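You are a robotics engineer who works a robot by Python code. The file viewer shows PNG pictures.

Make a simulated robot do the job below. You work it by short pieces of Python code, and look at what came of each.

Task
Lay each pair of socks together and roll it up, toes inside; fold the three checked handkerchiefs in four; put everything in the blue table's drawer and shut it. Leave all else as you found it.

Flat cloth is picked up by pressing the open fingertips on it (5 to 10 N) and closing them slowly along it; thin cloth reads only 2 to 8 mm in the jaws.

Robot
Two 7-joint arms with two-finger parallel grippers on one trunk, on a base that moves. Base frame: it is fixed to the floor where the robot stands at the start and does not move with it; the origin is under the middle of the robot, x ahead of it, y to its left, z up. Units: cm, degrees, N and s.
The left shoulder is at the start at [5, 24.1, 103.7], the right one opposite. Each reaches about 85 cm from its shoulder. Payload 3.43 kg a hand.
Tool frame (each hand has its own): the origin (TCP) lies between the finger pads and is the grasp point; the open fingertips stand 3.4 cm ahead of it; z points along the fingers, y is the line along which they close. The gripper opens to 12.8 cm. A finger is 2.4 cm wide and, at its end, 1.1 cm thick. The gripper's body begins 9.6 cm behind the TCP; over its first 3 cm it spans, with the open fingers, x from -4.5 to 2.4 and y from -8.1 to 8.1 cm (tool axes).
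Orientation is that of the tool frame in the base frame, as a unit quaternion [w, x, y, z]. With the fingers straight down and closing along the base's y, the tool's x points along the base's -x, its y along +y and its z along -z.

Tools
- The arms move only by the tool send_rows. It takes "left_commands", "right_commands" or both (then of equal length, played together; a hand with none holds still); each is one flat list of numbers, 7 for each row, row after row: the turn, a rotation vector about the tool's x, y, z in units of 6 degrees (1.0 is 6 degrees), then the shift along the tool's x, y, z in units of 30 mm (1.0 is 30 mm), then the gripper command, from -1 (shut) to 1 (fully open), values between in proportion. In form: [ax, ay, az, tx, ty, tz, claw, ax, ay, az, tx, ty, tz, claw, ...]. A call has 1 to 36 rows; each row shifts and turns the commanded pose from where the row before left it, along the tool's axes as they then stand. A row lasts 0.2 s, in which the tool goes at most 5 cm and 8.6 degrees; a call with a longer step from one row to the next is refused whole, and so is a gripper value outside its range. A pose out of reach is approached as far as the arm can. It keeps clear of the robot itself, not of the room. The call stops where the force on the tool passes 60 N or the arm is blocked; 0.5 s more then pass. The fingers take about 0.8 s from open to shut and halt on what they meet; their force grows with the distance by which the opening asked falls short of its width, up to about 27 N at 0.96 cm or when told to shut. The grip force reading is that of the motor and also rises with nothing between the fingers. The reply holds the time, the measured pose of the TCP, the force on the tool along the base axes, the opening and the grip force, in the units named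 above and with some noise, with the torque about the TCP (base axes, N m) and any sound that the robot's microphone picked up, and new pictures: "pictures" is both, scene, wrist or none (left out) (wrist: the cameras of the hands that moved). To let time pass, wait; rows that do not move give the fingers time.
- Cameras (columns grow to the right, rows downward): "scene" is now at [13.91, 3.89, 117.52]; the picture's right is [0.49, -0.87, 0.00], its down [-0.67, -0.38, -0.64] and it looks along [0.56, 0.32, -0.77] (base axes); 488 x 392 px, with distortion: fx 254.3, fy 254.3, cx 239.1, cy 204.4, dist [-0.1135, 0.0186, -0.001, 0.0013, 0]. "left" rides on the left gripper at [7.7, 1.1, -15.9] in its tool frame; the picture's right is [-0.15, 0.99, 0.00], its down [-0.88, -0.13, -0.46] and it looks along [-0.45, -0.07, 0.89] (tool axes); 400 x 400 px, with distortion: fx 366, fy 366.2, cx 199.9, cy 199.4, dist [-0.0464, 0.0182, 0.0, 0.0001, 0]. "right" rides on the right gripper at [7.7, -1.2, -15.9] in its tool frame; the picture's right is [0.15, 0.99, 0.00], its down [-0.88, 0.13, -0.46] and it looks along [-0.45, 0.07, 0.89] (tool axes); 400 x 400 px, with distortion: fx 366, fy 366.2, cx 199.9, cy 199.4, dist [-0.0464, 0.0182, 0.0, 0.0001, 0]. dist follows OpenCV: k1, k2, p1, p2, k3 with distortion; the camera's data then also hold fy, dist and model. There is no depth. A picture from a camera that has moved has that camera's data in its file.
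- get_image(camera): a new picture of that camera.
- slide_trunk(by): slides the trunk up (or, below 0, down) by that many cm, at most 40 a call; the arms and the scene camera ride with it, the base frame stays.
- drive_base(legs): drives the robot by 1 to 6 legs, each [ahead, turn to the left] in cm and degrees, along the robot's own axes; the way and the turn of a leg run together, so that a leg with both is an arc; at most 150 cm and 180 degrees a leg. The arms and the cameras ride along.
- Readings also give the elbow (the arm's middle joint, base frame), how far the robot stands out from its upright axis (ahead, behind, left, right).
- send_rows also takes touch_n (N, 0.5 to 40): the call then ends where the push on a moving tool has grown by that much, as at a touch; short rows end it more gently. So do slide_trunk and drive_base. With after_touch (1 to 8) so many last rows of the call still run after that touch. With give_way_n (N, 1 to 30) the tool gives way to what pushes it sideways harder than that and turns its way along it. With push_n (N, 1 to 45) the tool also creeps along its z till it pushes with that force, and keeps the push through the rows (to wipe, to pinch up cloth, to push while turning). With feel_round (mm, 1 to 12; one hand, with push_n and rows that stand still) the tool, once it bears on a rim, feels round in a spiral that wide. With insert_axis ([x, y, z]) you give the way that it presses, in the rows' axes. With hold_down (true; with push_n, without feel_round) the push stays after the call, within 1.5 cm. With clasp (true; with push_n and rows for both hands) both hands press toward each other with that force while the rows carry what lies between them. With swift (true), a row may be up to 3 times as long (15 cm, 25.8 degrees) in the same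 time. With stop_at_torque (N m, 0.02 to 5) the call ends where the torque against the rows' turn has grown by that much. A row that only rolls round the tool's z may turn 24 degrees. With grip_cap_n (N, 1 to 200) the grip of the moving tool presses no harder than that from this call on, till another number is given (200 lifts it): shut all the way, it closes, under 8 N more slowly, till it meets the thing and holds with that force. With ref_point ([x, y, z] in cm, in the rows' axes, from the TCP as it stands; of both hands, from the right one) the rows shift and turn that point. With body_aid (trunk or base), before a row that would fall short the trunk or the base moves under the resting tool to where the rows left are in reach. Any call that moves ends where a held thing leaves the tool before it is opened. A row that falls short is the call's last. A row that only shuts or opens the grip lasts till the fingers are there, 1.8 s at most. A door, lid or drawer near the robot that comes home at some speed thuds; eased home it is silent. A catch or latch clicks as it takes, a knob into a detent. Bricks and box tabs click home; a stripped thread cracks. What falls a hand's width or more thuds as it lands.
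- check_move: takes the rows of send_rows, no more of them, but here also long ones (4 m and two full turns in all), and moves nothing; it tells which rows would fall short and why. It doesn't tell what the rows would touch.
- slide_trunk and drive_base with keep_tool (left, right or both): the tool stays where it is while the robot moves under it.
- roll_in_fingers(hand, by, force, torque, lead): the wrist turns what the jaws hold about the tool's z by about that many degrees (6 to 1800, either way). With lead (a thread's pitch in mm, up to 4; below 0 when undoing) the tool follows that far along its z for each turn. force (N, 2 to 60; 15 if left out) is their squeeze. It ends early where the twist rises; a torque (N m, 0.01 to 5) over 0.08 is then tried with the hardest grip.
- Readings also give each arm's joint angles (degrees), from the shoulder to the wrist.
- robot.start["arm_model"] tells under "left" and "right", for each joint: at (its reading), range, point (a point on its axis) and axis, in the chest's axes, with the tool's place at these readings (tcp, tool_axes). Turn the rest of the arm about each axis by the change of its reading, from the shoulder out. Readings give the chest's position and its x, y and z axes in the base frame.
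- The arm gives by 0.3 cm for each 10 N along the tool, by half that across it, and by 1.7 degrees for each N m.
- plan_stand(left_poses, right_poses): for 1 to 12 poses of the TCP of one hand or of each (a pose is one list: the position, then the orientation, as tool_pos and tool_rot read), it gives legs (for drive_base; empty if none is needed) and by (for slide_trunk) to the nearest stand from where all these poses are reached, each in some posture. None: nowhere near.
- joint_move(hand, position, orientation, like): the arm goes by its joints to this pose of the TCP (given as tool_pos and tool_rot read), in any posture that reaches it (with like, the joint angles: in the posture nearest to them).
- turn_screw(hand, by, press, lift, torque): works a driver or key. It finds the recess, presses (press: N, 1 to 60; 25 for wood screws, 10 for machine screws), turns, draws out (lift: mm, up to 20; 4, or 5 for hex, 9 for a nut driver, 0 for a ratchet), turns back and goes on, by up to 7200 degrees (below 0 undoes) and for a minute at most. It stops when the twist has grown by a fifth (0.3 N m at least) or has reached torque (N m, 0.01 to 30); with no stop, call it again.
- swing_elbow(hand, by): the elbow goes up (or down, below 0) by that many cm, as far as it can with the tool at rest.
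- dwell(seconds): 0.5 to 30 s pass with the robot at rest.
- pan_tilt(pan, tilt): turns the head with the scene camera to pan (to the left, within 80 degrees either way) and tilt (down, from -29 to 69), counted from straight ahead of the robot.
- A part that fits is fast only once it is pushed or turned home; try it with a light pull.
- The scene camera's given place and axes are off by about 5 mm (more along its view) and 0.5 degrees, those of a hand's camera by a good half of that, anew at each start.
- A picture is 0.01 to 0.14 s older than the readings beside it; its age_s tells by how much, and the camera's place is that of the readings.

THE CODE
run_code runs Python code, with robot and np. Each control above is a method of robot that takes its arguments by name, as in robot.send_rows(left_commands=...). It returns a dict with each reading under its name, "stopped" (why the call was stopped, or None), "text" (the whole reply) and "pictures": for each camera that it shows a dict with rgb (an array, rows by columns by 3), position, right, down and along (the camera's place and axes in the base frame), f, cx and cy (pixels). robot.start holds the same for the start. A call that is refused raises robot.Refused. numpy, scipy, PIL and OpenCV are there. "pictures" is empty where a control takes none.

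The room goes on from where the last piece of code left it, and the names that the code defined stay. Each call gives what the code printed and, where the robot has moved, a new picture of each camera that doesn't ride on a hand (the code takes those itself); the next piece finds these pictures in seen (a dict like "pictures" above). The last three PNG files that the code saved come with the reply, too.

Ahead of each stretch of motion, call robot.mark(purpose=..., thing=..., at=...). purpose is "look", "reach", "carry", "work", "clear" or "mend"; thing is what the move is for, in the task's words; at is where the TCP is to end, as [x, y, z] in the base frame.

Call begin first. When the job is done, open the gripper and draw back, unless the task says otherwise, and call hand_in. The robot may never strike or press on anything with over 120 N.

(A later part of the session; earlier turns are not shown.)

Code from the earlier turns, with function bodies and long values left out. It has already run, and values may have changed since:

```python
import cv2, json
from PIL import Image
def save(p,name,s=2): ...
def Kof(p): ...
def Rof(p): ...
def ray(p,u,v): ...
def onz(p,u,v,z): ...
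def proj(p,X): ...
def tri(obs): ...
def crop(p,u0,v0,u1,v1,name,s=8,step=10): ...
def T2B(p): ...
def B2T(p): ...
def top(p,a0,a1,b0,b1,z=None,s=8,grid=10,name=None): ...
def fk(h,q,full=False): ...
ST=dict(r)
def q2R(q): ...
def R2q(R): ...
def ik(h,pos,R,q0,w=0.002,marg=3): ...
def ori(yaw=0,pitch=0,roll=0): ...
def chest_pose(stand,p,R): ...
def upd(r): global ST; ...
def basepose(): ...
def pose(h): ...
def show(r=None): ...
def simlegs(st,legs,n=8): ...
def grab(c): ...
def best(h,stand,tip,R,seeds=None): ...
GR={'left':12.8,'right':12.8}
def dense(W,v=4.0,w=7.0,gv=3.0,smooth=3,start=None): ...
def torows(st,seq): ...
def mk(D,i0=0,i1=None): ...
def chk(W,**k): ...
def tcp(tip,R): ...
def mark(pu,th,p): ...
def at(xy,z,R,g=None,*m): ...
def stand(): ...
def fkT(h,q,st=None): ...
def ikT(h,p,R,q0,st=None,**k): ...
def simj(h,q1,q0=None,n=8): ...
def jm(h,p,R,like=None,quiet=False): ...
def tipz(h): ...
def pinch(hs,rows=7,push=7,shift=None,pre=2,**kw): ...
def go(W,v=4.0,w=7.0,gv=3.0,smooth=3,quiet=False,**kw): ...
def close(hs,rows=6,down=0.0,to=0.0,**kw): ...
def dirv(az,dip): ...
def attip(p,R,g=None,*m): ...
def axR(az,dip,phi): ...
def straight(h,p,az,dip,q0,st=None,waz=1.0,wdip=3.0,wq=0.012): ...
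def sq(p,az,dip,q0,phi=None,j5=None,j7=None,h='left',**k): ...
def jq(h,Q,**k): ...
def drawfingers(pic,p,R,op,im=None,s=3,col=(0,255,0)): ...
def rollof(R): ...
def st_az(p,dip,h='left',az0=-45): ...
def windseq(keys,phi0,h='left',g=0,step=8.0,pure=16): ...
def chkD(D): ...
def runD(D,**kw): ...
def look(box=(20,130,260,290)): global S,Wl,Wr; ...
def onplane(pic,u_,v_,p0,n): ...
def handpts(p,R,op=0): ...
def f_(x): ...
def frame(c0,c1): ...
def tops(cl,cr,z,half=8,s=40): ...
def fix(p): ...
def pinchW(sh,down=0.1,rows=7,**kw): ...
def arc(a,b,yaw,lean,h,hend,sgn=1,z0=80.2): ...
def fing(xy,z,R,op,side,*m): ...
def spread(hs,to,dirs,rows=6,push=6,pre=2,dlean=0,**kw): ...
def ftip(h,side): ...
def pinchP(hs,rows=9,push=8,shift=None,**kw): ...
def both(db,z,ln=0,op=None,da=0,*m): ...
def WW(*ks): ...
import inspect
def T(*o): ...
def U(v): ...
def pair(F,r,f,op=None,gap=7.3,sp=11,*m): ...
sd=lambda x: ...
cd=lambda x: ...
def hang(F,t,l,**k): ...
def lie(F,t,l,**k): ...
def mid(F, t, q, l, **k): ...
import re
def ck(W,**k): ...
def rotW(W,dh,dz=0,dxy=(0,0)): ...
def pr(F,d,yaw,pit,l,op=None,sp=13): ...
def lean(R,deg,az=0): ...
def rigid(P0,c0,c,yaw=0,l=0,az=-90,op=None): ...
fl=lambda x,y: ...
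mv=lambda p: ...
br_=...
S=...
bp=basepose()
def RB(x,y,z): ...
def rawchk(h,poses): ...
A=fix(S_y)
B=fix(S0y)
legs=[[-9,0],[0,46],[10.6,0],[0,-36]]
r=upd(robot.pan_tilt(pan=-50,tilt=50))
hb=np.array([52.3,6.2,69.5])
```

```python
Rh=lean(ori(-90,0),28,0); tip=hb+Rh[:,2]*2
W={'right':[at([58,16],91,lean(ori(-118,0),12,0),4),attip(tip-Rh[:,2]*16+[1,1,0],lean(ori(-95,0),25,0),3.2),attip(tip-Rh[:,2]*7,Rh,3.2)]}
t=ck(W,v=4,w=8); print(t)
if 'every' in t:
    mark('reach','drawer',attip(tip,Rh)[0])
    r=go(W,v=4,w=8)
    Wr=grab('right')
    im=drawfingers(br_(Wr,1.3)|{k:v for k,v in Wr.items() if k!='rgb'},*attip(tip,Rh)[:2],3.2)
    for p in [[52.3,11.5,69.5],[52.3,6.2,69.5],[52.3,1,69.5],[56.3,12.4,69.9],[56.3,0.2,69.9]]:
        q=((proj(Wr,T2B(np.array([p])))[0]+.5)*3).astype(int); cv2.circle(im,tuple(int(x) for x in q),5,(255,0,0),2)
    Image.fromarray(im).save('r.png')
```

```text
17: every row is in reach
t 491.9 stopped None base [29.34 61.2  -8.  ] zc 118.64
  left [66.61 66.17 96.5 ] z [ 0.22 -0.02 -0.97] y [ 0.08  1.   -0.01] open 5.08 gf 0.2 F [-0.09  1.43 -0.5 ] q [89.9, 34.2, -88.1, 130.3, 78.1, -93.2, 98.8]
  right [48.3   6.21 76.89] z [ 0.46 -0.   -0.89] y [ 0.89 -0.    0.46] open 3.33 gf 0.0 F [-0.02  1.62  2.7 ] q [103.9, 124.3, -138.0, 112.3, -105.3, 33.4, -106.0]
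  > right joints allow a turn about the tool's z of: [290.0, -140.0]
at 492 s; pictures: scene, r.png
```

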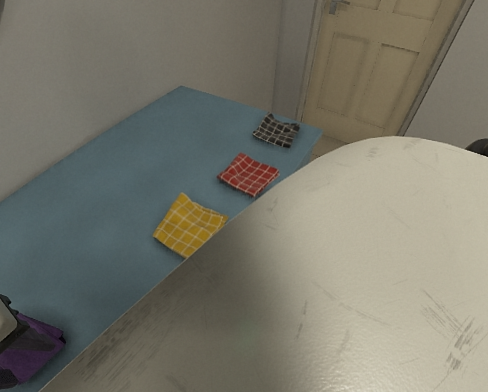

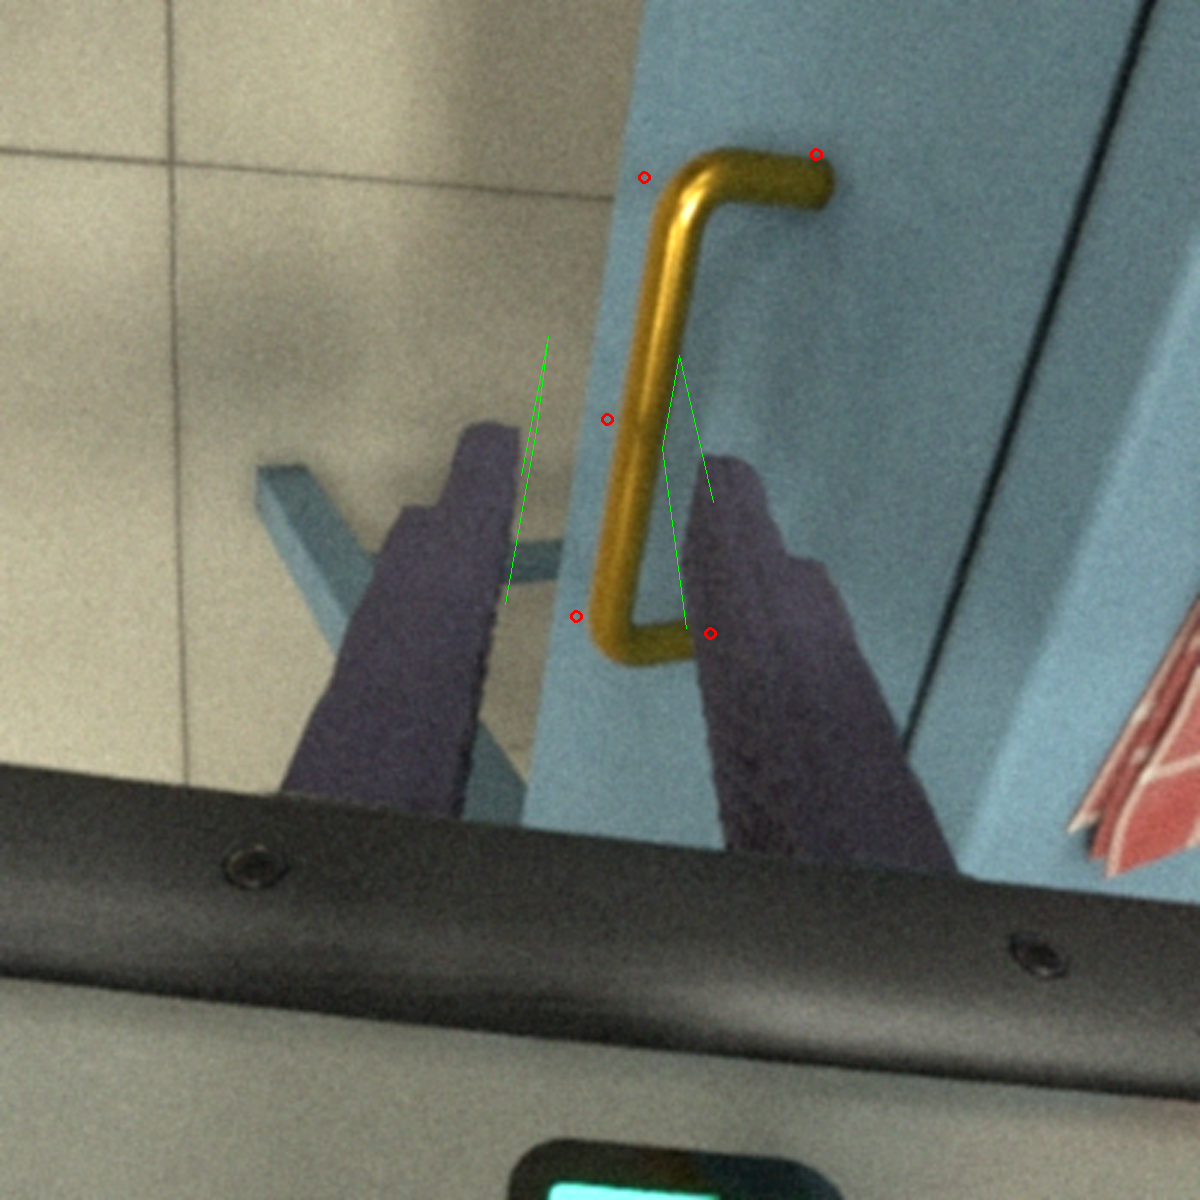

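```python
w3=lambda x,y:(Wr,(x+.5)/3-.5,(y+.5)/3-.5)
print('post L',T((A,360.5,313),(B,231.5,360),w3(822,183)),T((A,360.5,313),w3(822,183)))
print('bend L',T((A,369,325),(B,229.5,377),w3(692,192)),T((A,369,325),w3(692,192)))
print('bend R',T((A,404.5,310),(B,284,390.5),w3(617,643)),T((A,404.5,310),w3(617,643)))
def onA(pic,u,v,a):
    o,d=ray(pic,u,v); o=B2T(o); d=B2T(d); return np.round(o+d*(a-o[0])/d[0],2)
def onZ(pic,u,v,z): return np.round(B2T(onz(pic,u,v,z)),2)
for z in [69.3,69.8,70.3]: print(z,onZ(*w3(650,400),z),onZ(*w3(615,590),z),onZ(A,388,319,z),onZ(B,256,386,z),onZ(*w3(822,183),z))
print('gap line',onA(*w3(1150,5),56.3),onA(*w3(905,745),56.3),'bottom',onA(*w3(645,5),56.3),onA(*w3(525,820),56.3))
print('edge',onZ(*w3(1195,270),80.05),onZ(*w3(962,872),80.05))
```

```text
post L (array([56.4, 12.2, 70. ]), [0.24, 0.25, 0.38]) (array([56.7, 12. , 69.6]), [0.24, 0.24])
bend L (array([53.1, 11.7, 69.8]), [0.31, 0.31, 0.44]) (array([53.4, 11.5, 69.3]), [0.3, 0.3])
bend R (array([53.2,  0.2, 69.6]), [0.38, 0.22, 0.33]) (array([52.8,  1. , 70.5]), [0.24, 0.24])
69.3 [53.52  6.56 69.3 ] [53.45  1.51 69.3 ] [52.68  6.17 69.3 ] [52.6   5.92 69.3 ] [57.15 11.75 69.3 ]
69.8 [53.19  6.73 69.8 ] [53.13  1.81 69.8 ] [52.61  6.5  69.8 ] [52.53  5.93 69.8 ] [56.74 11.8  69.8 ]
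70.3 [52.87  6.91 70.3 ] [52.81  2.1  70.3 ] [52.54  6.84 70.3 ] [52.46  5.94 70.3 ] [56.33 11.85 70.3 ]
gap line [56.3  15.76 77.28] [56.3   1.58 77.21] bottom [56.3  14.95 61.39] [ 56.3  -12.87  61.38]
edge [55.69 12.27 80.05] [55.6   0.65 80.05]
at 492 s; pictures: none, as the robot has not moved
```

```python
hb=np.array([52.82,6.3,70.35]); tip=hb+Rh[:,2]*1.7
mark('reach','drawer',attip(tip,Rh)[0])
r=go({'right':[attip(tip-Rh[:,2]*4,Rh,2.5),attip(tip,Rh,2.5)]},v=1.5,smooth=2,touch_n=8)
if not r['bad']:
    r=upd(robot.send_rows(right_commands=[0,0,0,0,0,0,-1])); GR['right']=0.0; show(r)
Wr=grab('right'); save(br_(Wr,1.3)['rgb'],'r.png',2)
```

```text
t 494.9 stopped None base [29.34 61.2  -8.  ] zc 118.63
  left [66.6  66.17 96.5 ] z [ 0.23 -0.02 -0.97] y [ 0.08  1.   -0.  ] open 5.08 gf 0.0 F [-0.96  1.12  0.2 ] q [89.9, 34.2, -88.0, 130.3, 78.2, -93.3, 98.8]
  right [52.07  6.29 71.9 ] z [ 0.48 -0.   -0.88] y [0.88 0.   0.48] open 2.64 gf 0.0 F [0.01 1.71 0.5 ] q [93.3, 100.3, -147.5, 103.4, -122.9, 10.1, -71.9]
  > right joints allow a turn about the tool's z of: [250.0, -140.0]
t 495.7 stopped None base [29.34 61.2  -8.  ] zc 118.63
  left [66.62 66.17 96.5 ] z [ 0.23 -0.02 -0.97] y [ 0.08  1.   -0.  ] open 5.08 gf 0.1 F [-0.93  1.21  0.2 ] q [89.9, 34.2, -88.0, 130.3, 78.2, -93.3, 98.8]
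  right [52.16  6.26 71.91] z [ 0.47 -0.   -0.88] y [0.88 0.01 0.47] open 1.19 gf 26.8 F [0.82 1.29 0.6 ] q [93.4, 100.2, -147.6, 103.3, -123.0, 10.0, -72.1]
  > right joints allow a turn about the tool's z of: [250.0, -140.0]
at 496 s; pictures: scene, r.png
```

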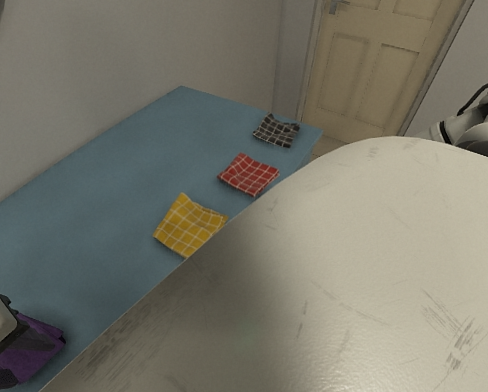

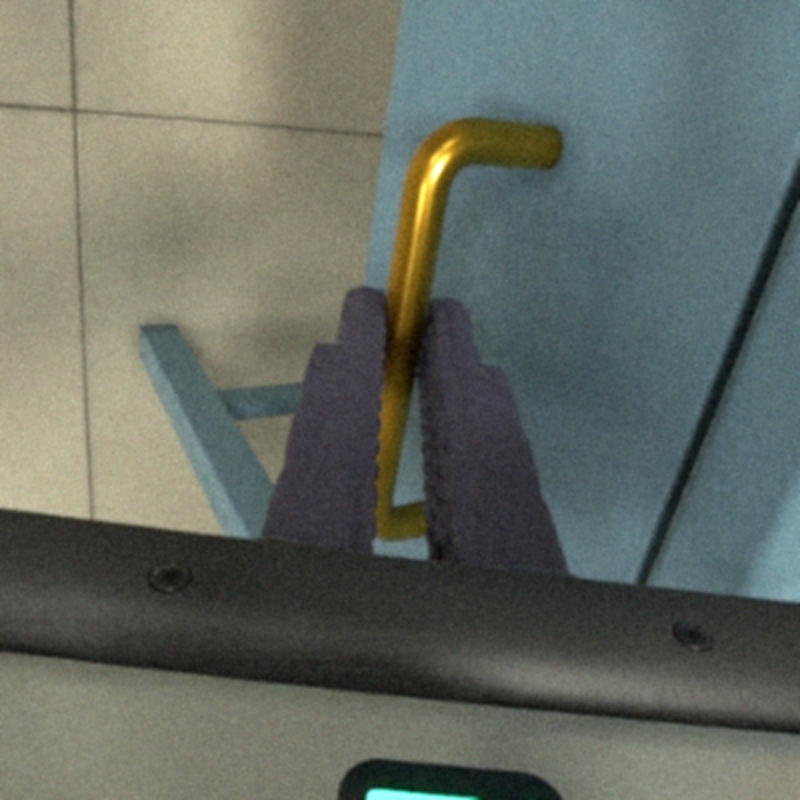

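```python
pH,RH=pose('right')
W={'right':[(pH+[-18,0,0],RH,0)]}
print(ck(W,v=1.6))
mark('work','drawer',pH+[-30,0,0])
r=go(W,v=1.6,smooth=3,give_way_n=12)
Wr=grab('right'); save(br_(Wr,1.3)['rgb'],'r.png',2); print(r['text'][-600:])
```

```text
14: every row is in reach
t 498.9 stopped None base [29.34 61.2  -7.9 ] zc 118.63
  left [66.7  66.14 96.45] z [ 0.22 -0.02 -0.97] y [ 0.08  1.   -0.  ] open 5.08 gf 0.1 F [-0.55  1.92 -0.1 ] q [89.9, 34.2, -88.0, 130.3, 78.1, -93.2, 98.8]
  right [35.52  6.26 71.92] z [ 0.5   0.   -0.87] y [0.87 0.01 0.5 ] open 1.19 gf 26.8 F [20.71 -1.31  1.  ] q [65.4, 112.2, -143.1, 103.6, -123.0, -16.0, -82.3]
  > right joints allow a turn about the tool's z of: [260.0, -120.0]
ght_tool_rot: [0.146, 0.543, 0.799, 0.213]
right_ft_force: [19.8, 6.2, 1.0]
right_torque: [-0.31, 0.11, 0.17]
right_opening: 1.19
right_gripper_force: 26.8
right_joint angles: [65.4, 112.2, -143.1, 103.6, -123.0, -16.0, -82.3]
right_elbow: [12.7, 14.7, 121.6]
right joints allow a turn about the tool's z of: [260.0, -120.0]
trunk travel left (down, up): [-35.8, 4.3]
robot x, y, heading: [5.46, 67.65, 13.1]
stands out: [38.0, 28.0, 46.0, 60.0]
chest position: [5.89, 67.74, 118.63]
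chest axes: [[0.9738, 0.2275, -0.0013], [-0.2275, 0.9738, 0.0003], [0.0014, 0.0, 1.0]]
head pan, tilt: [-50.0, 49.9]
at 499 s; pictures: scene, r.png
```

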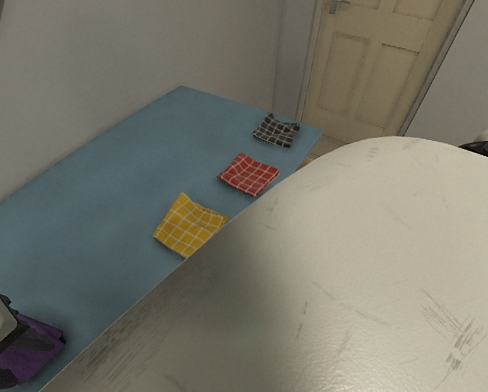

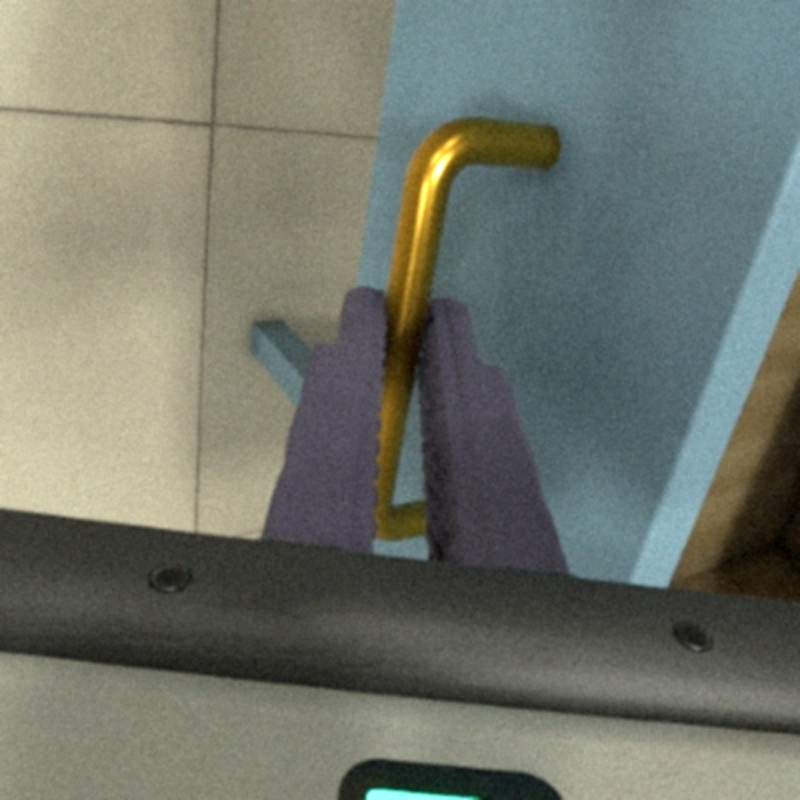

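```python
p1,R1=pose('right')
W={'right':[(np.array([pH[0]-31.5,pH[1],pH[2]]),RH,0)]}
t=ck(W,v=1.2); print(t)
if 'every' in t:
    r=go(W,v=1.2,smooth=2,touch_n=18)
    Wr=grab('right'); save(br_(Wr,1.3)['rgb'],'r.png',2)
```

```text
15: every row is in reach
t 505.3 stopped None base [29.34 61.2  -8.  ] zc 118.7
  left [66.69 66.12 96.46] z [ 0.22 -0.02 -0.97] y [ 0.08  1.   -0.  ] open 5.08 gf 0.1 F [-0.73  0.06  0.  ] q [89.8, 34.2, -88.1, 130.3, 78.0, -93.2, 98.8]
  right [20.58  6.28 71.99] z [ 0.48 -0.01 -0.88] y [0.88 0.   0.48] open 1.19 gf 27.0 F [20.49 -1.87  0.4 ] q [24.3, 92.1, -146.8, 91.5, -95.3, -60.8, -95.8]
  > right joints allow a turn about the tool's z of: [260.0, -70.0]
at 505 s; pictures: scene, r.png
```

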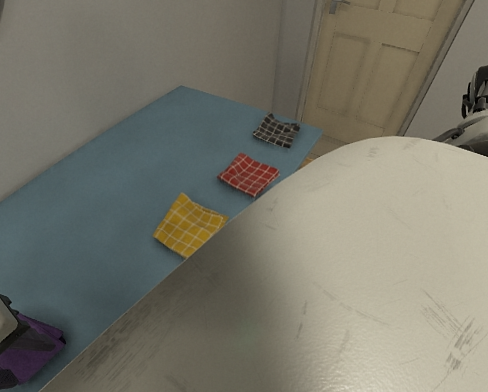

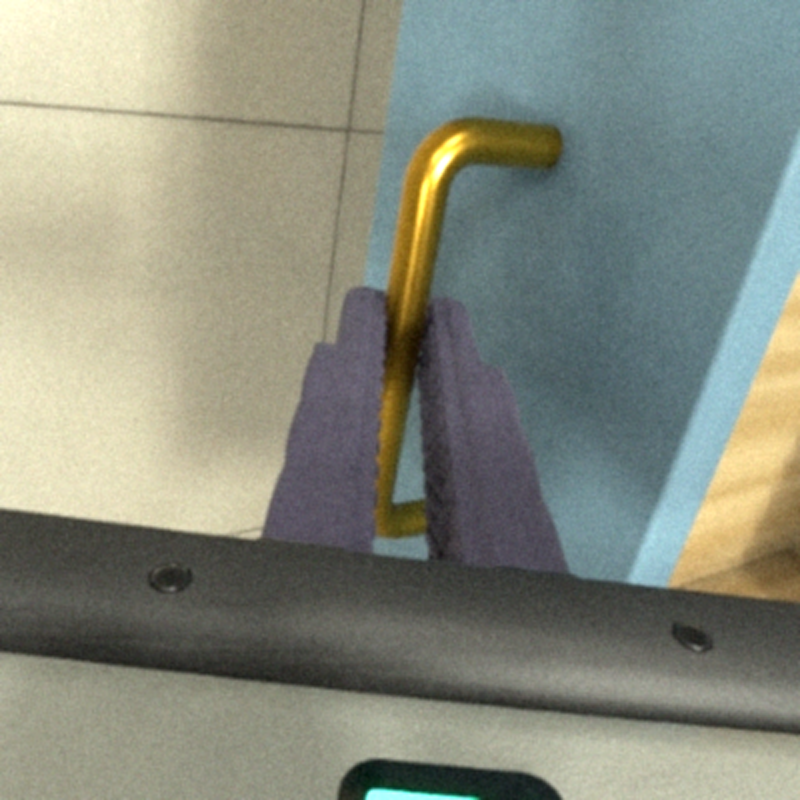

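```python
p1,R1=pose('right'); z1=R1[:,2]
W={'right':[(p1+[0.35,0,0],RH,2.5,2),(p1+[0.35,0,0]-z1*7,RH,2.8),at([24,10,0],90,lean(ori(-95,0),15,0),5),at([40,17,0],98,ori(-105,-4),7)]}
t=ck(W,v=4,w=7); print(t)
if 'every' in t:
    mark('clear','drawer',W['right'][-1][0])
    r=go(W,v=4,w=7)
    Wr=grab('right'); Wd1=Wr; save(br_(Wr,1.1)['rgb'],'r.png',3)
```

```text
15: right hand would fall short: row 11, 12, 13, 14, 15 (row 11: joint 1, 2 at its end (1 is at the shoulder); short by 2.9 cm and 3.0 degrees
at 505 s; pictures: scene
```

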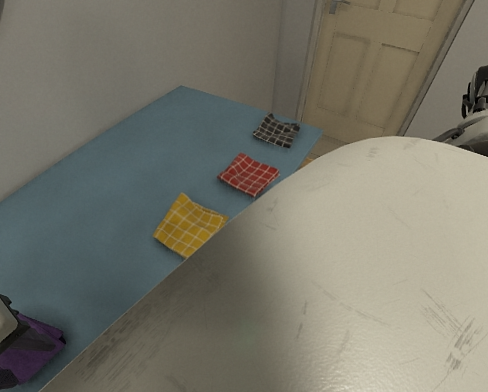

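```python
print([ (j['range']) for j in robot.start['arm_model']['right']['joints']] if 'joints' in robot.start['arm_model']['right'] else robot.start['arm_model']['right'].keys())
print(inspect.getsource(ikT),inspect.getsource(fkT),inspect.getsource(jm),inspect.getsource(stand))
print(B2T(ST['right_elbow']))
base=[(p1+[0.35,0,0],RH,2.5,2),(p1+[0.35,0,0]-z1*7,RH,2.8)]
for nm,tail in {
 'A':[at([23,4],84,lean(ori(-90,0),22,0),5),at([42,4],87,lean(ori(-95,0),10,0),7),at([60,-8],88,ori(-95,12),7),at([69.5,-17],85,ori(-90,18),7)],
 'B':[at([23,4],84,lean(ori(-100,0),22,0),5),at([42,4],87,lean(ori(-130,0),10,0),7),at([60,6],88,ori(-170,-5),7),at([67,6],85,ori(-180,-5),7)],
 'C':[at([23,0],86,lean(ori(-90,0),22,0),5),at([42,0],92,lean(ori(-95,0),5,0),7),at([60,-8],90,ori(-95,12),7),at([69.5,-17],85,ori(-90,18),7)]}.items():
    print(nm,ck({'right':base+tail},v=4,w=7))
```

```text
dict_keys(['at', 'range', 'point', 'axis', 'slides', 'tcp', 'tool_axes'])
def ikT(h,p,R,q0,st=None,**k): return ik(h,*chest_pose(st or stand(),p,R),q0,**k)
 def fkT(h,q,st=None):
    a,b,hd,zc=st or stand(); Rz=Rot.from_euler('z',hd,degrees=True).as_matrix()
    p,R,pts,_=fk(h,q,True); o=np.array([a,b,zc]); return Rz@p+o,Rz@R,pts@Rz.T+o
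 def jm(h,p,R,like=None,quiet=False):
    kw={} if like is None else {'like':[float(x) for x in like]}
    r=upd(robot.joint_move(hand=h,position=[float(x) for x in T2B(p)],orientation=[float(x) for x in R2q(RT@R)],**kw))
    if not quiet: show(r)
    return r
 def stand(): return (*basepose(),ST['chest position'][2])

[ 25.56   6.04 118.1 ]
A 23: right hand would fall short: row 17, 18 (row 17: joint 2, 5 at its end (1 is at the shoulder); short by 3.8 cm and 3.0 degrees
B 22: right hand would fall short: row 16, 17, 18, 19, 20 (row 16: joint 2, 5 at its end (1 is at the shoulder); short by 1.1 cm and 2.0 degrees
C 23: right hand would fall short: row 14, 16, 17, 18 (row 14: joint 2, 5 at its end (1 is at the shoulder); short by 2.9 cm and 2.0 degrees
at 505 s; pictures: scene
```

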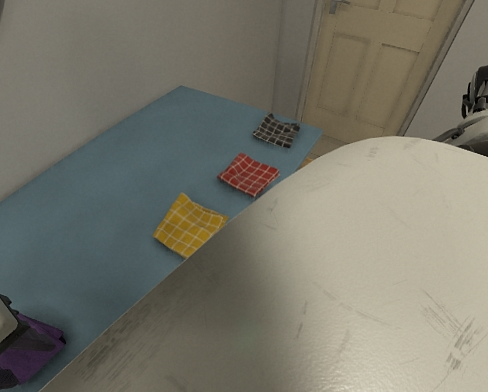

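```python
print(robot.start['arm_model']['right']['range'])
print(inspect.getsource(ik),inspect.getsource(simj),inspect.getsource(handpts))
q0=np.array([95,60,-105,85,-85,80,-20.])
for nm,k in {'blackpick':at([69.5,-18],80.2,ori(-90,18)),'blackpick-270':at([69.5,-18],80.2,ori(-270,-18)),'redpick':at([67,6],80.2,ori(-180,-5)),'yelpick':at([69,30],80.2,ori(-180,0)),
             'd-11':at([48,-11],63.5,ori(-180,-10)),'d6':at([48,6],63.5,ori(-180,-10)),'d23':at([48,23],63.5,ori(-180,-10)),'over23':at([46,23],88,ori(-180,-10)),'over6':at([46,6],88,ori(-180,-10))}.items():
    print(nm,ikT('right',k[0],k[1],q0))
```

```text
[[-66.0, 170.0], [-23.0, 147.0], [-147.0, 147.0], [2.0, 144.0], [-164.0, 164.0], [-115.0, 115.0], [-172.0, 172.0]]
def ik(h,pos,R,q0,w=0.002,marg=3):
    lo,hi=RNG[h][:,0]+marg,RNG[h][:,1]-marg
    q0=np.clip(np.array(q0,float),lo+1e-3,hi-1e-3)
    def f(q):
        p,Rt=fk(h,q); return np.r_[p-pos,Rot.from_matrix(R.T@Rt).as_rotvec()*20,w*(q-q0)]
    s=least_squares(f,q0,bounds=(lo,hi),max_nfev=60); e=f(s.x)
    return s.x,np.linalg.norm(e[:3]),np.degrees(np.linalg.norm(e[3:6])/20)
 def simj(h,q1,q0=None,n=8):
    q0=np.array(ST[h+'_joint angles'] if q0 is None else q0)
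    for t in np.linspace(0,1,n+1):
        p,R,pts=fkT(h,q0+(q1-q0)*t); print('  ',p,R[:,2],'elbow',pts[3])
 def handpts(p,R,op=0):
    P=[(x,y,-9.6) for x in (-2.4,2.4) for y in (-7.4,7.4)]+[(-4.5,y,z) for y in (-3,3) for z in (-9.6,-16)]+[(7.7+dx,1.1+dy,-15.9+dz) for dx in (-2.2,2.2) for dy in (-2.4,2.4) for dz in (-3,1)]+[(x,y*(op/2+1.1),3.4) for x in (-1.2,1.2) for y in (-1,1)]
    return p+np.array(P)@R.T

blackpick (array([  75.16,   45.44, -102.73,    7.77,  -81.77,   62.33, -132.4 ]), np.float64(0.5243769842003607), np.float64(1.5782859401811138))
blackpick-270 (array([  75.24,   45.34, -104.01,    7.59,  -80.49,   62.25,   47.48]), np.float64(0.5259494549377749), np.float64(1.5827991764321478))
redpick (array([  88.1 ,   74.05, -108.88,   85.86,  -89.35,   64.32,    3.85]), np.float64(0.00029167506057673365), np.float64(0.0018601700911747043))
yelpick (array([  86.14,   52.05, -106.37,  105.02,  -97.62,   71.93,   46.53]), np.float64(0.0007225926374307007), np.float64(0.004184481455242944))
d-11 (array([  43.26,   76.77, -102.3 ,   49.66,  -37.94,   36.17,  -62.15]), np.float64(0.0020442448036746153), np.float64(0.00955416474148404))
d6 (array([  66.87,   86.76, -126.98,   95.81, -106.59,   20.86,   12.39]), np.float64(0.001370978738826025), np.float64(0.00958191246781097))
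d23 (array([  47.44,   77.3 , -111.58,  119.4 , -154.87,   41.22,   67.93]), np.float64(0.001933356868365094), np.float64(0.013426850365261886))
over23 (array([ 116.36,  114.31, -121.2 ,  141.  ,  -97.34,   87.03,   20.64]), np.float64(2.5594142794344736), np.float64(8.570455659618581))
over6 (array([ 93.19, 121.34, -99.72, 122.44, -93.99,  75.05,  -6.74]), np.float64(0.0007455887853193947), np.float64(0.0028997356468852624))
at 505 s; pictures: none, as the robot has not moved
```

```python
print(pose('right')); print(pose('left')); print(basepose())
look(None)
```

```text
(array([20.58,  6.28, 71.99]), array([[-0.  ,  0.88,  0.48],
       [ 1.  ,  0.  , -0.01],
       [-0.01,  0.48, -0.88]]))
(array([66.69, 66.12, 96.46]), array([[-0.97,  0.08,  0.22],
       [ 0.08,  1.  , -0.02],
       [-0.22, -0.  , -0.97]]))
[29.34 61.2  -8.  ]
at 505 s; pictures: w.png
```

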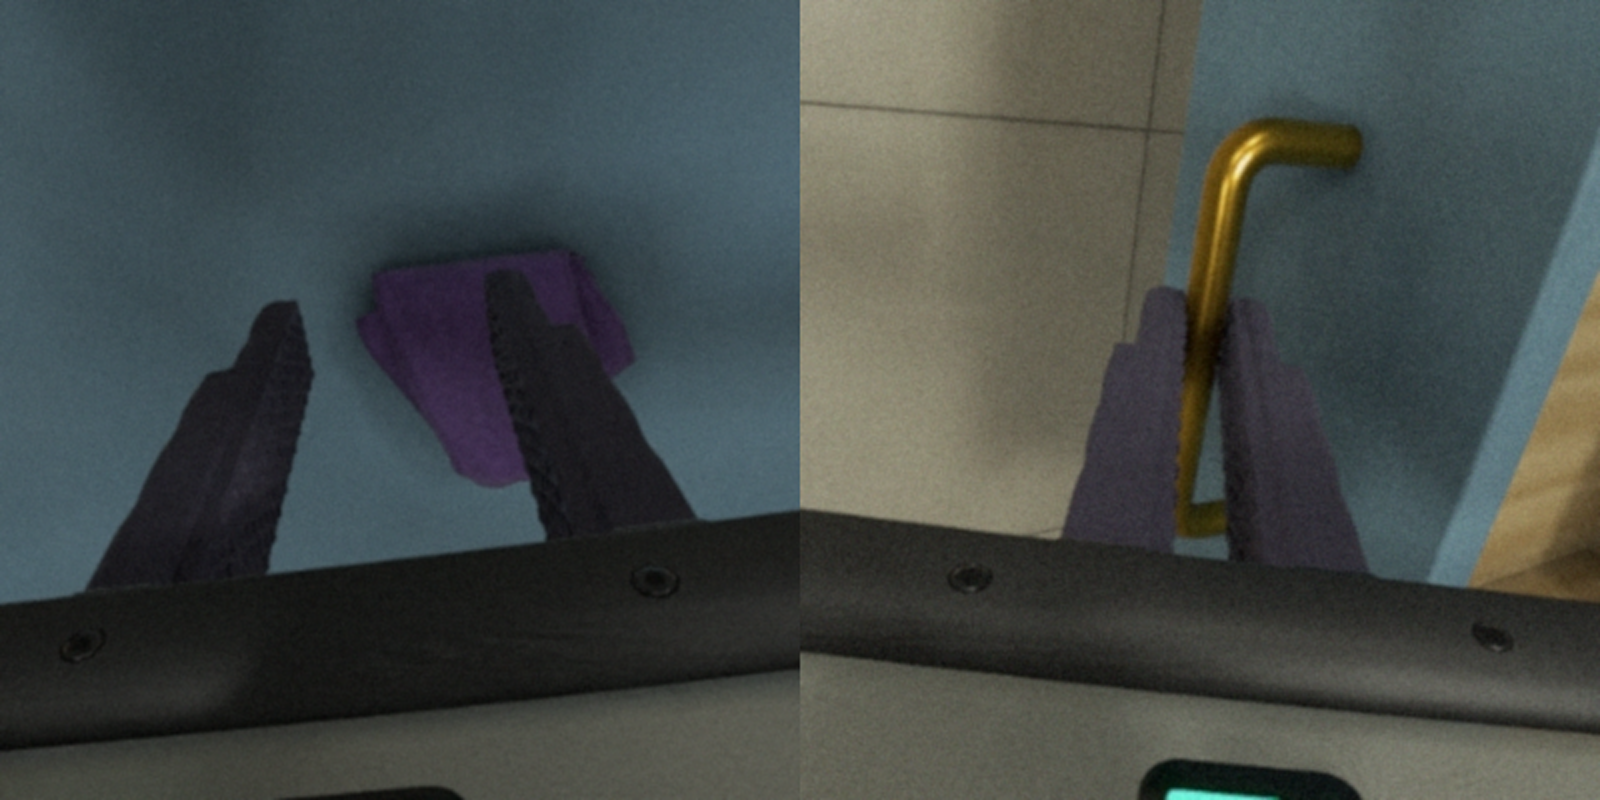

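```python
Sf=fix(S)
im=top(Sf,50,90,-35,45,s=12,grid=5,name='t.png')
save(S['rgb'],'s.png',2)
```

```text
at 505 s; pictures: t.png, s.png
```

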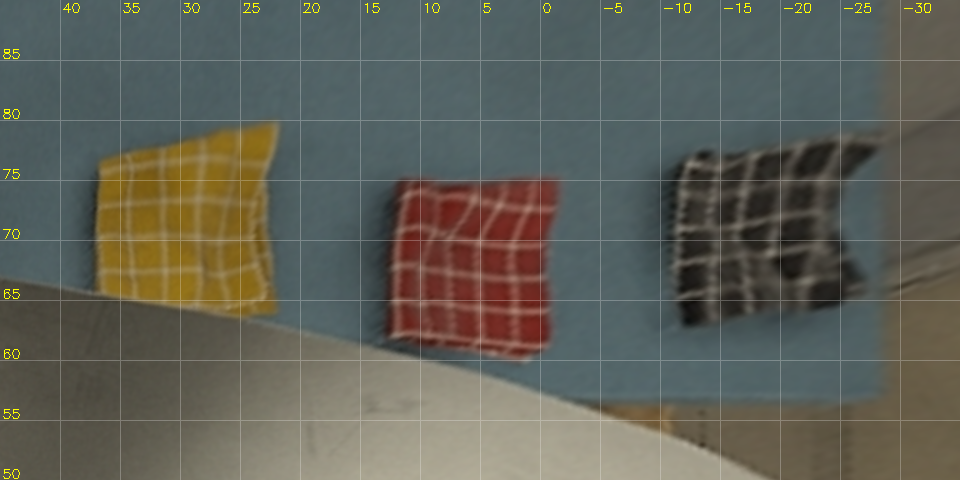

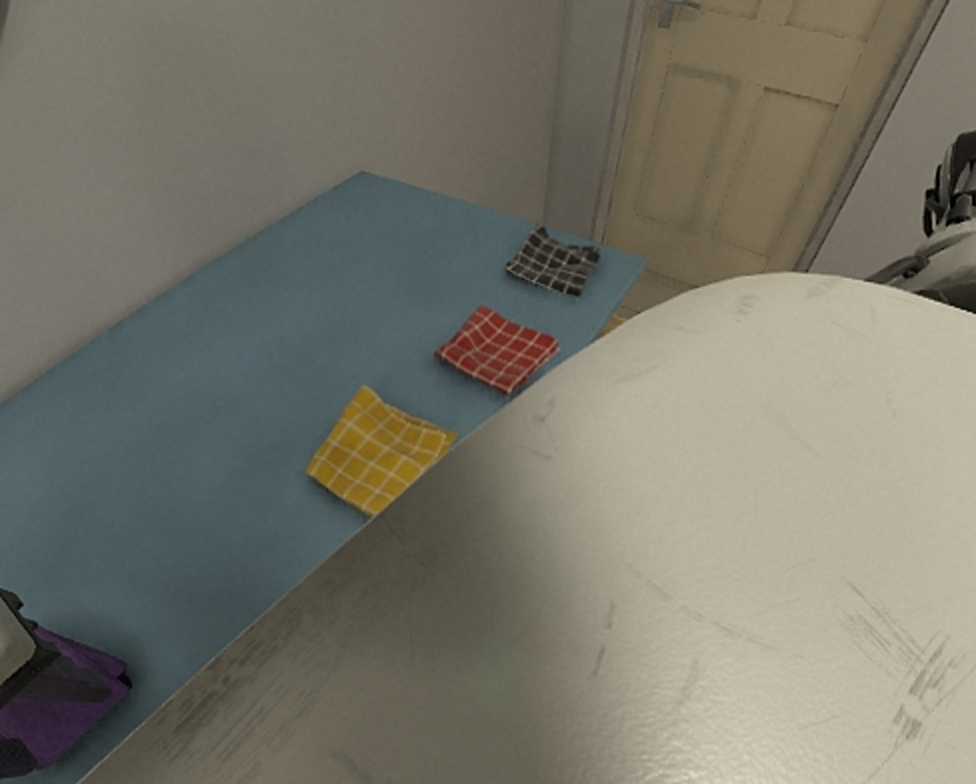

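```python
q0=np.array(ST['right_joint angles']); print(q0)
Wrel={'right':[(p1+[0.35,0,0],RH,2.5,2),(p1+[0.35,0,0]-7*z1,RH,3.5),(np.array([22,4,88.]),RH,7.8)]}
print(ck(Wrel))
qu,e1,e2=ikT('right',[22,4,88],RH,q0); print(qu,e1,e2)
for P,Rr in [([48,0,93],ori(-90,25)),([55,-5,93],ori(-90,25)),([66,-13,91],ori(-90,28)),([69.5,-15.5,83.3],ori(-90,25)),([69.5,-15.5,83.3],ori(-90,30))]:
    for like in ([90,90,-105,90,-90,70,0],[90,90,-105,90,-90,70,90],[90,90,-105,90,90,-70,-90]):
        q,e1,e2=ikT('right',P,Rr,like); print(P,q,round(e1,2),round(e2,2))
q,e1,e2=ikT('right',[48,0,93],ori(-90,25),[90,90,-105,90,-90,70,0])
simj('right',q,qu)
```

```text
[  24.3   92.1 -146.8   91.5  -95.3  -60.8  -95.8]
9: every row is in reach
[   1.3   122.98 -120.02  107.   -118.04  -57.87  -81.03] 0.0006798381332978509 0.0028773630222274815
[48, 0, 93] [  79.45  109.45  -90.97  124.56 -118.3    83.15  -78.66] 0.0 0.0
[48, 0, 93] [ 59.09 110.28 -75.68 124.55  64.65 -76.77 104.57] 0.0 0.01
[48, 0, 93] [ 108.64  111.64 -112.53  124.54   56.68  -92.32   95.82] 0.0 0.01
[55, -5, 93] [  89.17   96.24  -97.14  105.83 -117.25   83.75  -85.17] 0.0 0.0
[55, -5, 93] [ 52.36  96.99 -63.88 105.82  65.66 -79.83  96.71] 0.0 0.01
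[55, -5, 93] [  97.     96.42 -104.22  105.81   62.16  -84.56   94.36] 0.0 0.01
[66, -13, 91] [  96.99   72.13 -113.53   68.98 -110.72   70.91  -94.02] 0.0 0.0
[66, -13, 91] [-54.17 125.35   7.79  68.99 100.14 -49.05  88.3 ] 0.0 0.02
[66, -13, 91] [ 86.25  73.05 -98.29  68.96  64.82 -74.1   84.52] 0.0 0.01
[69.5, -15.5, 83.3] [  80.86   56.63 -110.61   39.21  -96.33   58.81 -106.57] 0.0 0.01
[69.5, -15.5, 83.3] [ 65.71  56.98 -74.01  39.2   61.21 -66.97  70.5 ] 0.01 0.01
[69.5, -15.5, 83.3] [  78.27   57.06 -104.22   39.14   79.65  -60.33   73.08] 0.0 0.01
[69.5, -15.5, 83.3] [  82.97   57.86 -115.42   45.78 -102.75   56.99  -97.36] 0.0 0.01
[69.5, -15.5, 83.3] [ 63.1   58.64 -72.97  45.77  54.28 -66.84  77.59] 0.0 0.01
[69.5, -15.5, 83.3] [  76.44   58.98 -101.14   45.73   69.3   -60.56   81.31] 0.0 0.01
   [22.  4. 88.] [ 0.47 -0.   -0.88] elbow [ 25.85  10.11 134.09]
   [24.91  3.97 83.07] [ 0.42 -0.02 -0.91] elbow [ 23.49   9.97 132.82]
   [28.69  3.9  79.61] [ 0.36 -0.04 -0.93] elbow [ 21.52   9.79 131.23]
   [32.96  3.67 77.8 ] [ 0.3  -0.06 -0.95] elbow [ 19.97   9.59 129.41]
   [37.31  3.23 77.72] [ 0.24 -0.11 -0.96] elbow [ 18.87   9.36 127.47]
   [41.35  2.56 79.36] [ 0.18 -0.17 -0.97] elbow [ 18.22   9.1  125.49]
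   [44.7   1.71 82.6 ] [ 0.12 -0.24 -0.96] elbow [ 17.97   8.81 123.57]
   [47.02  0.79 87.25] [ 0.06 -0.33 -0.94] elbow [ 18.11   8.49 121.79]
   [48.  0. 93.] [-0.   -0.42 -0.91] elbow [ 18.56   8.16 120.22]
at 505 s; pictures: scene
```

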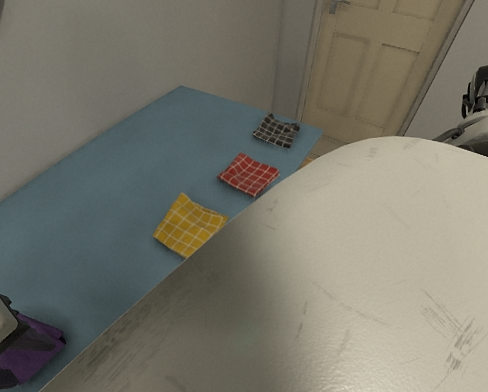

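```python
Wrel={'right':[(p1+[0.35,0,0],RH,2.5,2),(p1+[0.35,0,0]-5.5*z1,RH,3.0),(np.array([21,4,88.]),RH,7.8)]}
t=ck(Wrel); print(t)
if 'every' in t:
    mark('clear','drawer handle',[21,4,88])
    r=go(Wrel,v=3.2)
look(None); save(br_(Wr,1.3)['rgb'],'r.png',2)
```

```text
9: every row is in reach
t 508.6 stopped None base [29.34 61.2  -8.  ] zc 118.7
  left [66.61 66.17 96.49] z [ 0.23 -0.02 -0.97] y [ 0.08  1.   -0.  ] open 5.08 gf 0.0 F [-0.98  0.8  -0.1 ] q [89.4, 34.1, -87.7, 130.3, 77.9, -93.6, 98.7]
  right [20.15  4.11 88.37] z [ 0.45 -0.   -0.89] y [ 0.89 -0.01  0.45] open 7.83 gf 0.0 F [-0.44  2.2  -0.4 ] q [-6.1, 119.9, -120.7, 105.5, -113.9, -63.9, -83.4]
  > right joints allow a turn about the tool's z of: [260.0, -120.0]
at 509 s; pictures: scene, w.png, r.png
```

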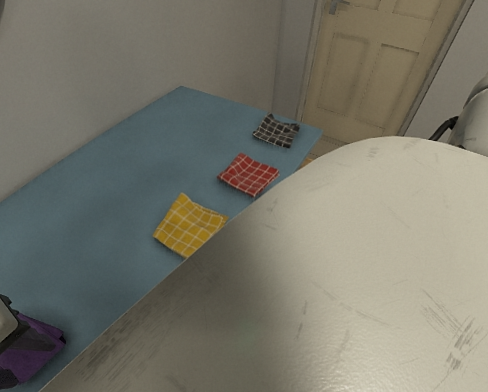

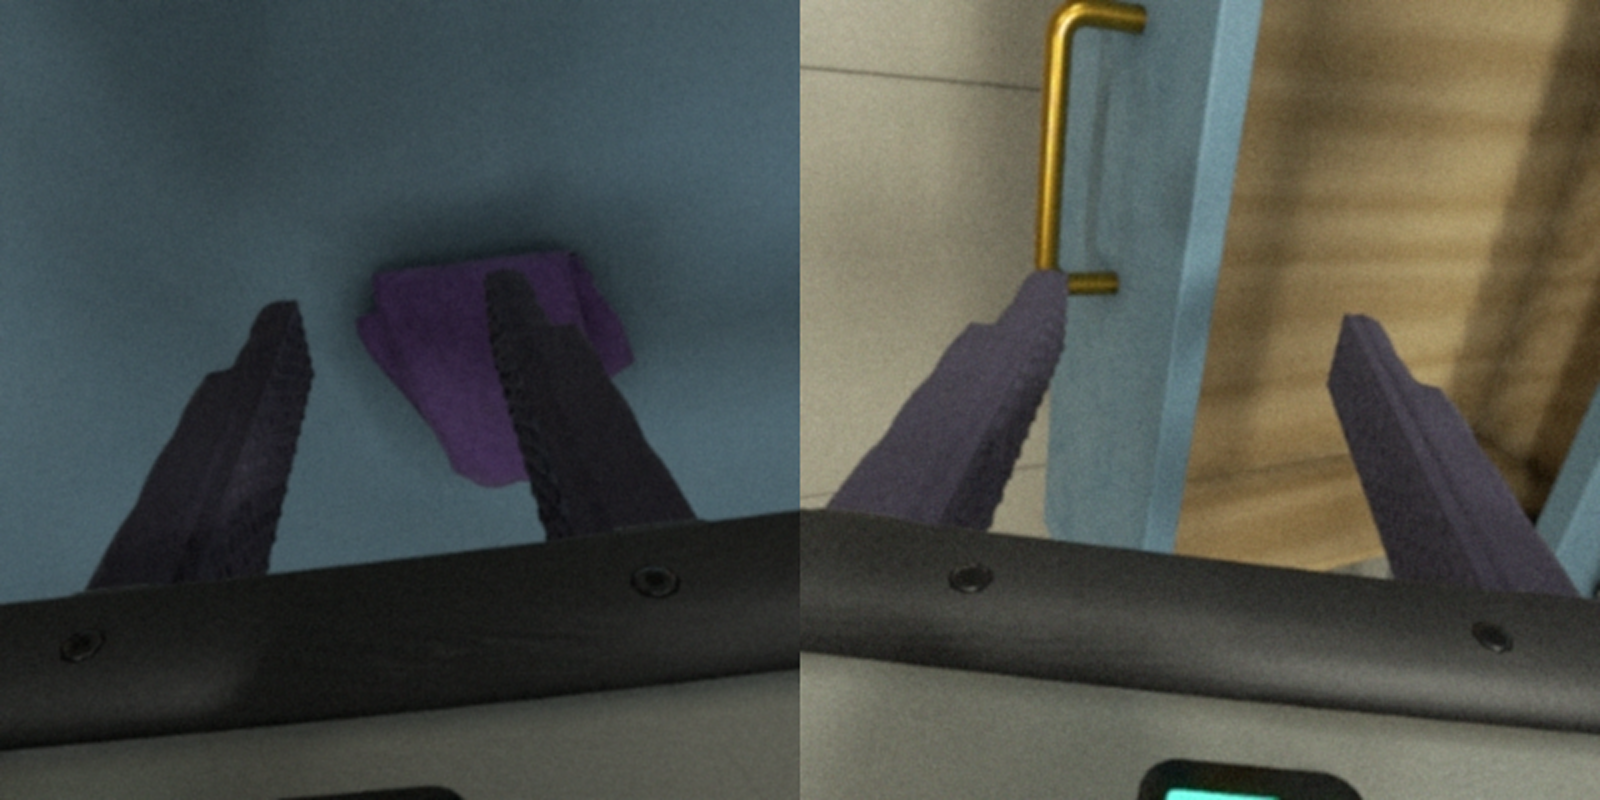

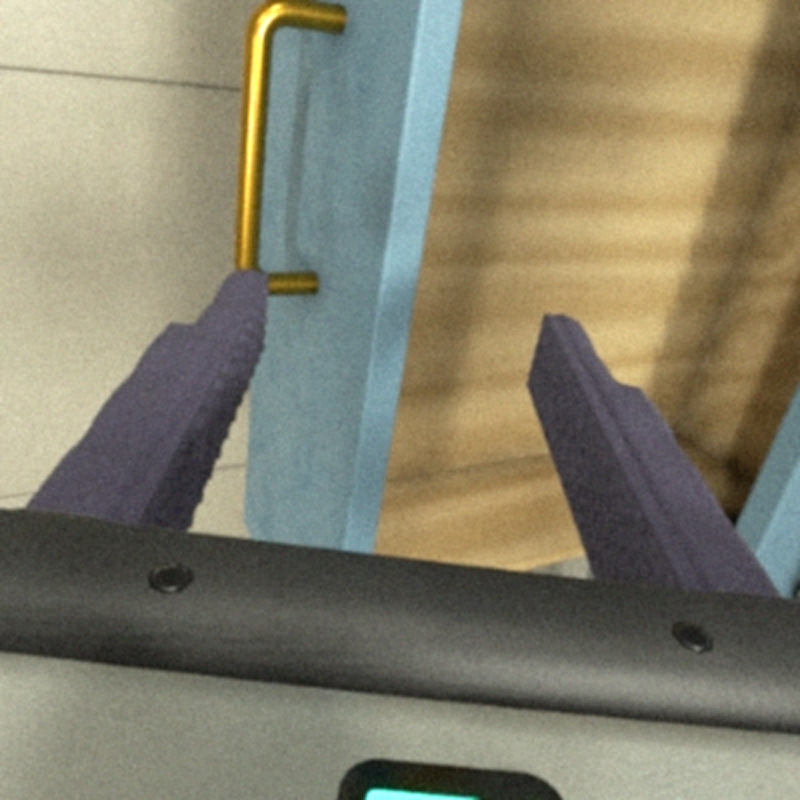

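```python
D1=Wr
for z in (62,63,64,65):
    print(z,onZ(D1,195,243,z),onZ(D1,260,228,z),onZ(D1,340,190,z),onZ(D1,375,100,z))
Ph=np.array([47,2,91.]); Rh=ori(-90,22)
q,e1,e2=ikT('right',Ph,Rh,[90,90,-105,90,-90,70,-90]); print(q,e1,e2)
simj('right',q)
```

```text
62 [ 36.32 -19.63  62.  ] [ 48.41 -18.77  62.  ] [ 64.96 -13.15  62.  ] [65.86  3.31 62.  ]
63 [ 35.71 -18.84  63.  ] [ 47.5 -18.   63. ] [ 63.64 -12.52  63.  ] [64.52  3.52 63.  ]
64 [ 35.1  -18.06  64.  ] [ 46.59 -17.24  64.  ] [ 62.32 -11.89  64.  ] [63.17  3.74 64.  ]
65 [ 34.49 -17.27  65.  ] [ 45.68 -16.47  65.  ] [ 60.99 -11.27  65.  ] [61.83  3.95 65.  ]
[  86.34  110.97  -99.65  126.76 -118.79   82.68  -78.07] 0.0005192767517643855 0.002514598194132031
   [19.71  4.13 88.37] [ 0.45 -0.01 -0.89] elbow [ 27.54   9.08 132.69]
   [22.32  4.75 82.95] [ 0.4  -0.01 -0.92] elbow [ 24.85   9.17 131.93]
   [26.04  5.34 78.97] [ 0.34 -0.01 -0.94] elbow [ 22.48   9.23 130.68]
   [30.43  5.7  76.68] [ 0.28 -0.02 -0.96] elbow [ 20.51   9.24 129.05]
   [35.04  5.69 76.2 ] [ 0.22 -0.05 -0.97] elbow [ 19.     9.21 127.14]
   [39.4   5.24 77.53] [ 0.17 -0.1  -0.98] elbow [ 17.96   9.12 125.07]
   [43.11  4.36 80.59] [ 0.11 -0.17 -0.98] elbow [ 17.41   8.97 122.94]
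   [45.76  3.2  85.18] [ 0.06 -0.27 -0.96] elbow [ 17.32   8.78 120.88]
   [47.  2. 91.] [-0.   -0.37 -0.93] elbow [ 17.65   8.54 118.96]
at 509 s; pictures: none, as the robot has not moved
```

```python
Ph=np.array([46,3,90.]); Rh=ori(-90,2)
q,e1,e2=ikT('right',Ph,Rh,[90,90,-105,90,-90,70,-90]); print(q,e1,e2)
simj('right',q)
mark('reach','black handkerchief',[69.5,-15,84])
try:
    r=jm('right',Ph,Rh,like=q)
    look(None); save(br_(Wr,1.3)['rgb'],'r.png',2)
except robot.Refused as e: print('refused',e)
```

```text
[ 87.68 112.64 -98.24 114.34 -95.51  79.96 -95.72] 0.000386766172482624 0.001010084069726334
   [19.71  4.13 88.37] [ 0.45 -0.01 -0.89] elbow [ 27.54   9.08 132.69]
   [22.31  2.56 83.33] [ 0.4  -0.07 -0.91] elbow [ 24.82   9.22 132.02]
   [25.88  1.29 79.66] [ 0.35 -0.11 -0.93] elbow [ 22.38   9.33 130.85]
   [30.06  0.47 77.54] [ 0.29 -0.13 -0.95] elbow [ 20.31   9.4  129.27]
   [34.46  0.17 77.06] [ 0.23 -0.13 -0.96] elbow [ 18.67   9.42 127.37]
   [38.66  0.39 78.22] [ 0.17 -0.12 -0.98] elbow [ 17.51   9.38 125.27]
   [42.23  1.03 80.92] [ 0.12 -0.09 -0.99] elbow [ 16.83   9.29 123.08]
   [44.78  1.96 84.95] [ 0.06 -0.06 -1.  ] elbow [ 16.61   9.14 120.9 ]
   [46.  3. 90.] [-0.   -0.03 -1.  ] elbow [ 16.84   8.93 118.83]
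t 512.9 stopped None base [29.34 61.2  -8.  ] zc 118.58
  left [66.6  66.17 96.51] z [ 0.23 -0.02 -0.97] y [ 0.08  1.   -0.  ] open 5.08 gf 0.1 F [-0.84  1.72  0.4 ] q [89.5, 34.1, -87.5, 130.3, 78.1, -93.7, 98.7]
  right [46.06  2.98 90.02] z [ 0.   -0.04 -1.  ] y [ 1. -0.  0.] open 7.83 gf 0.0 F [ 0.92  0.72 -0.9 ] q [81.5, 113.2, -94.0, 114.7, -94.0, 77.6, -95.7]
at 513 s; pictures: scene, w.png, r.png
```

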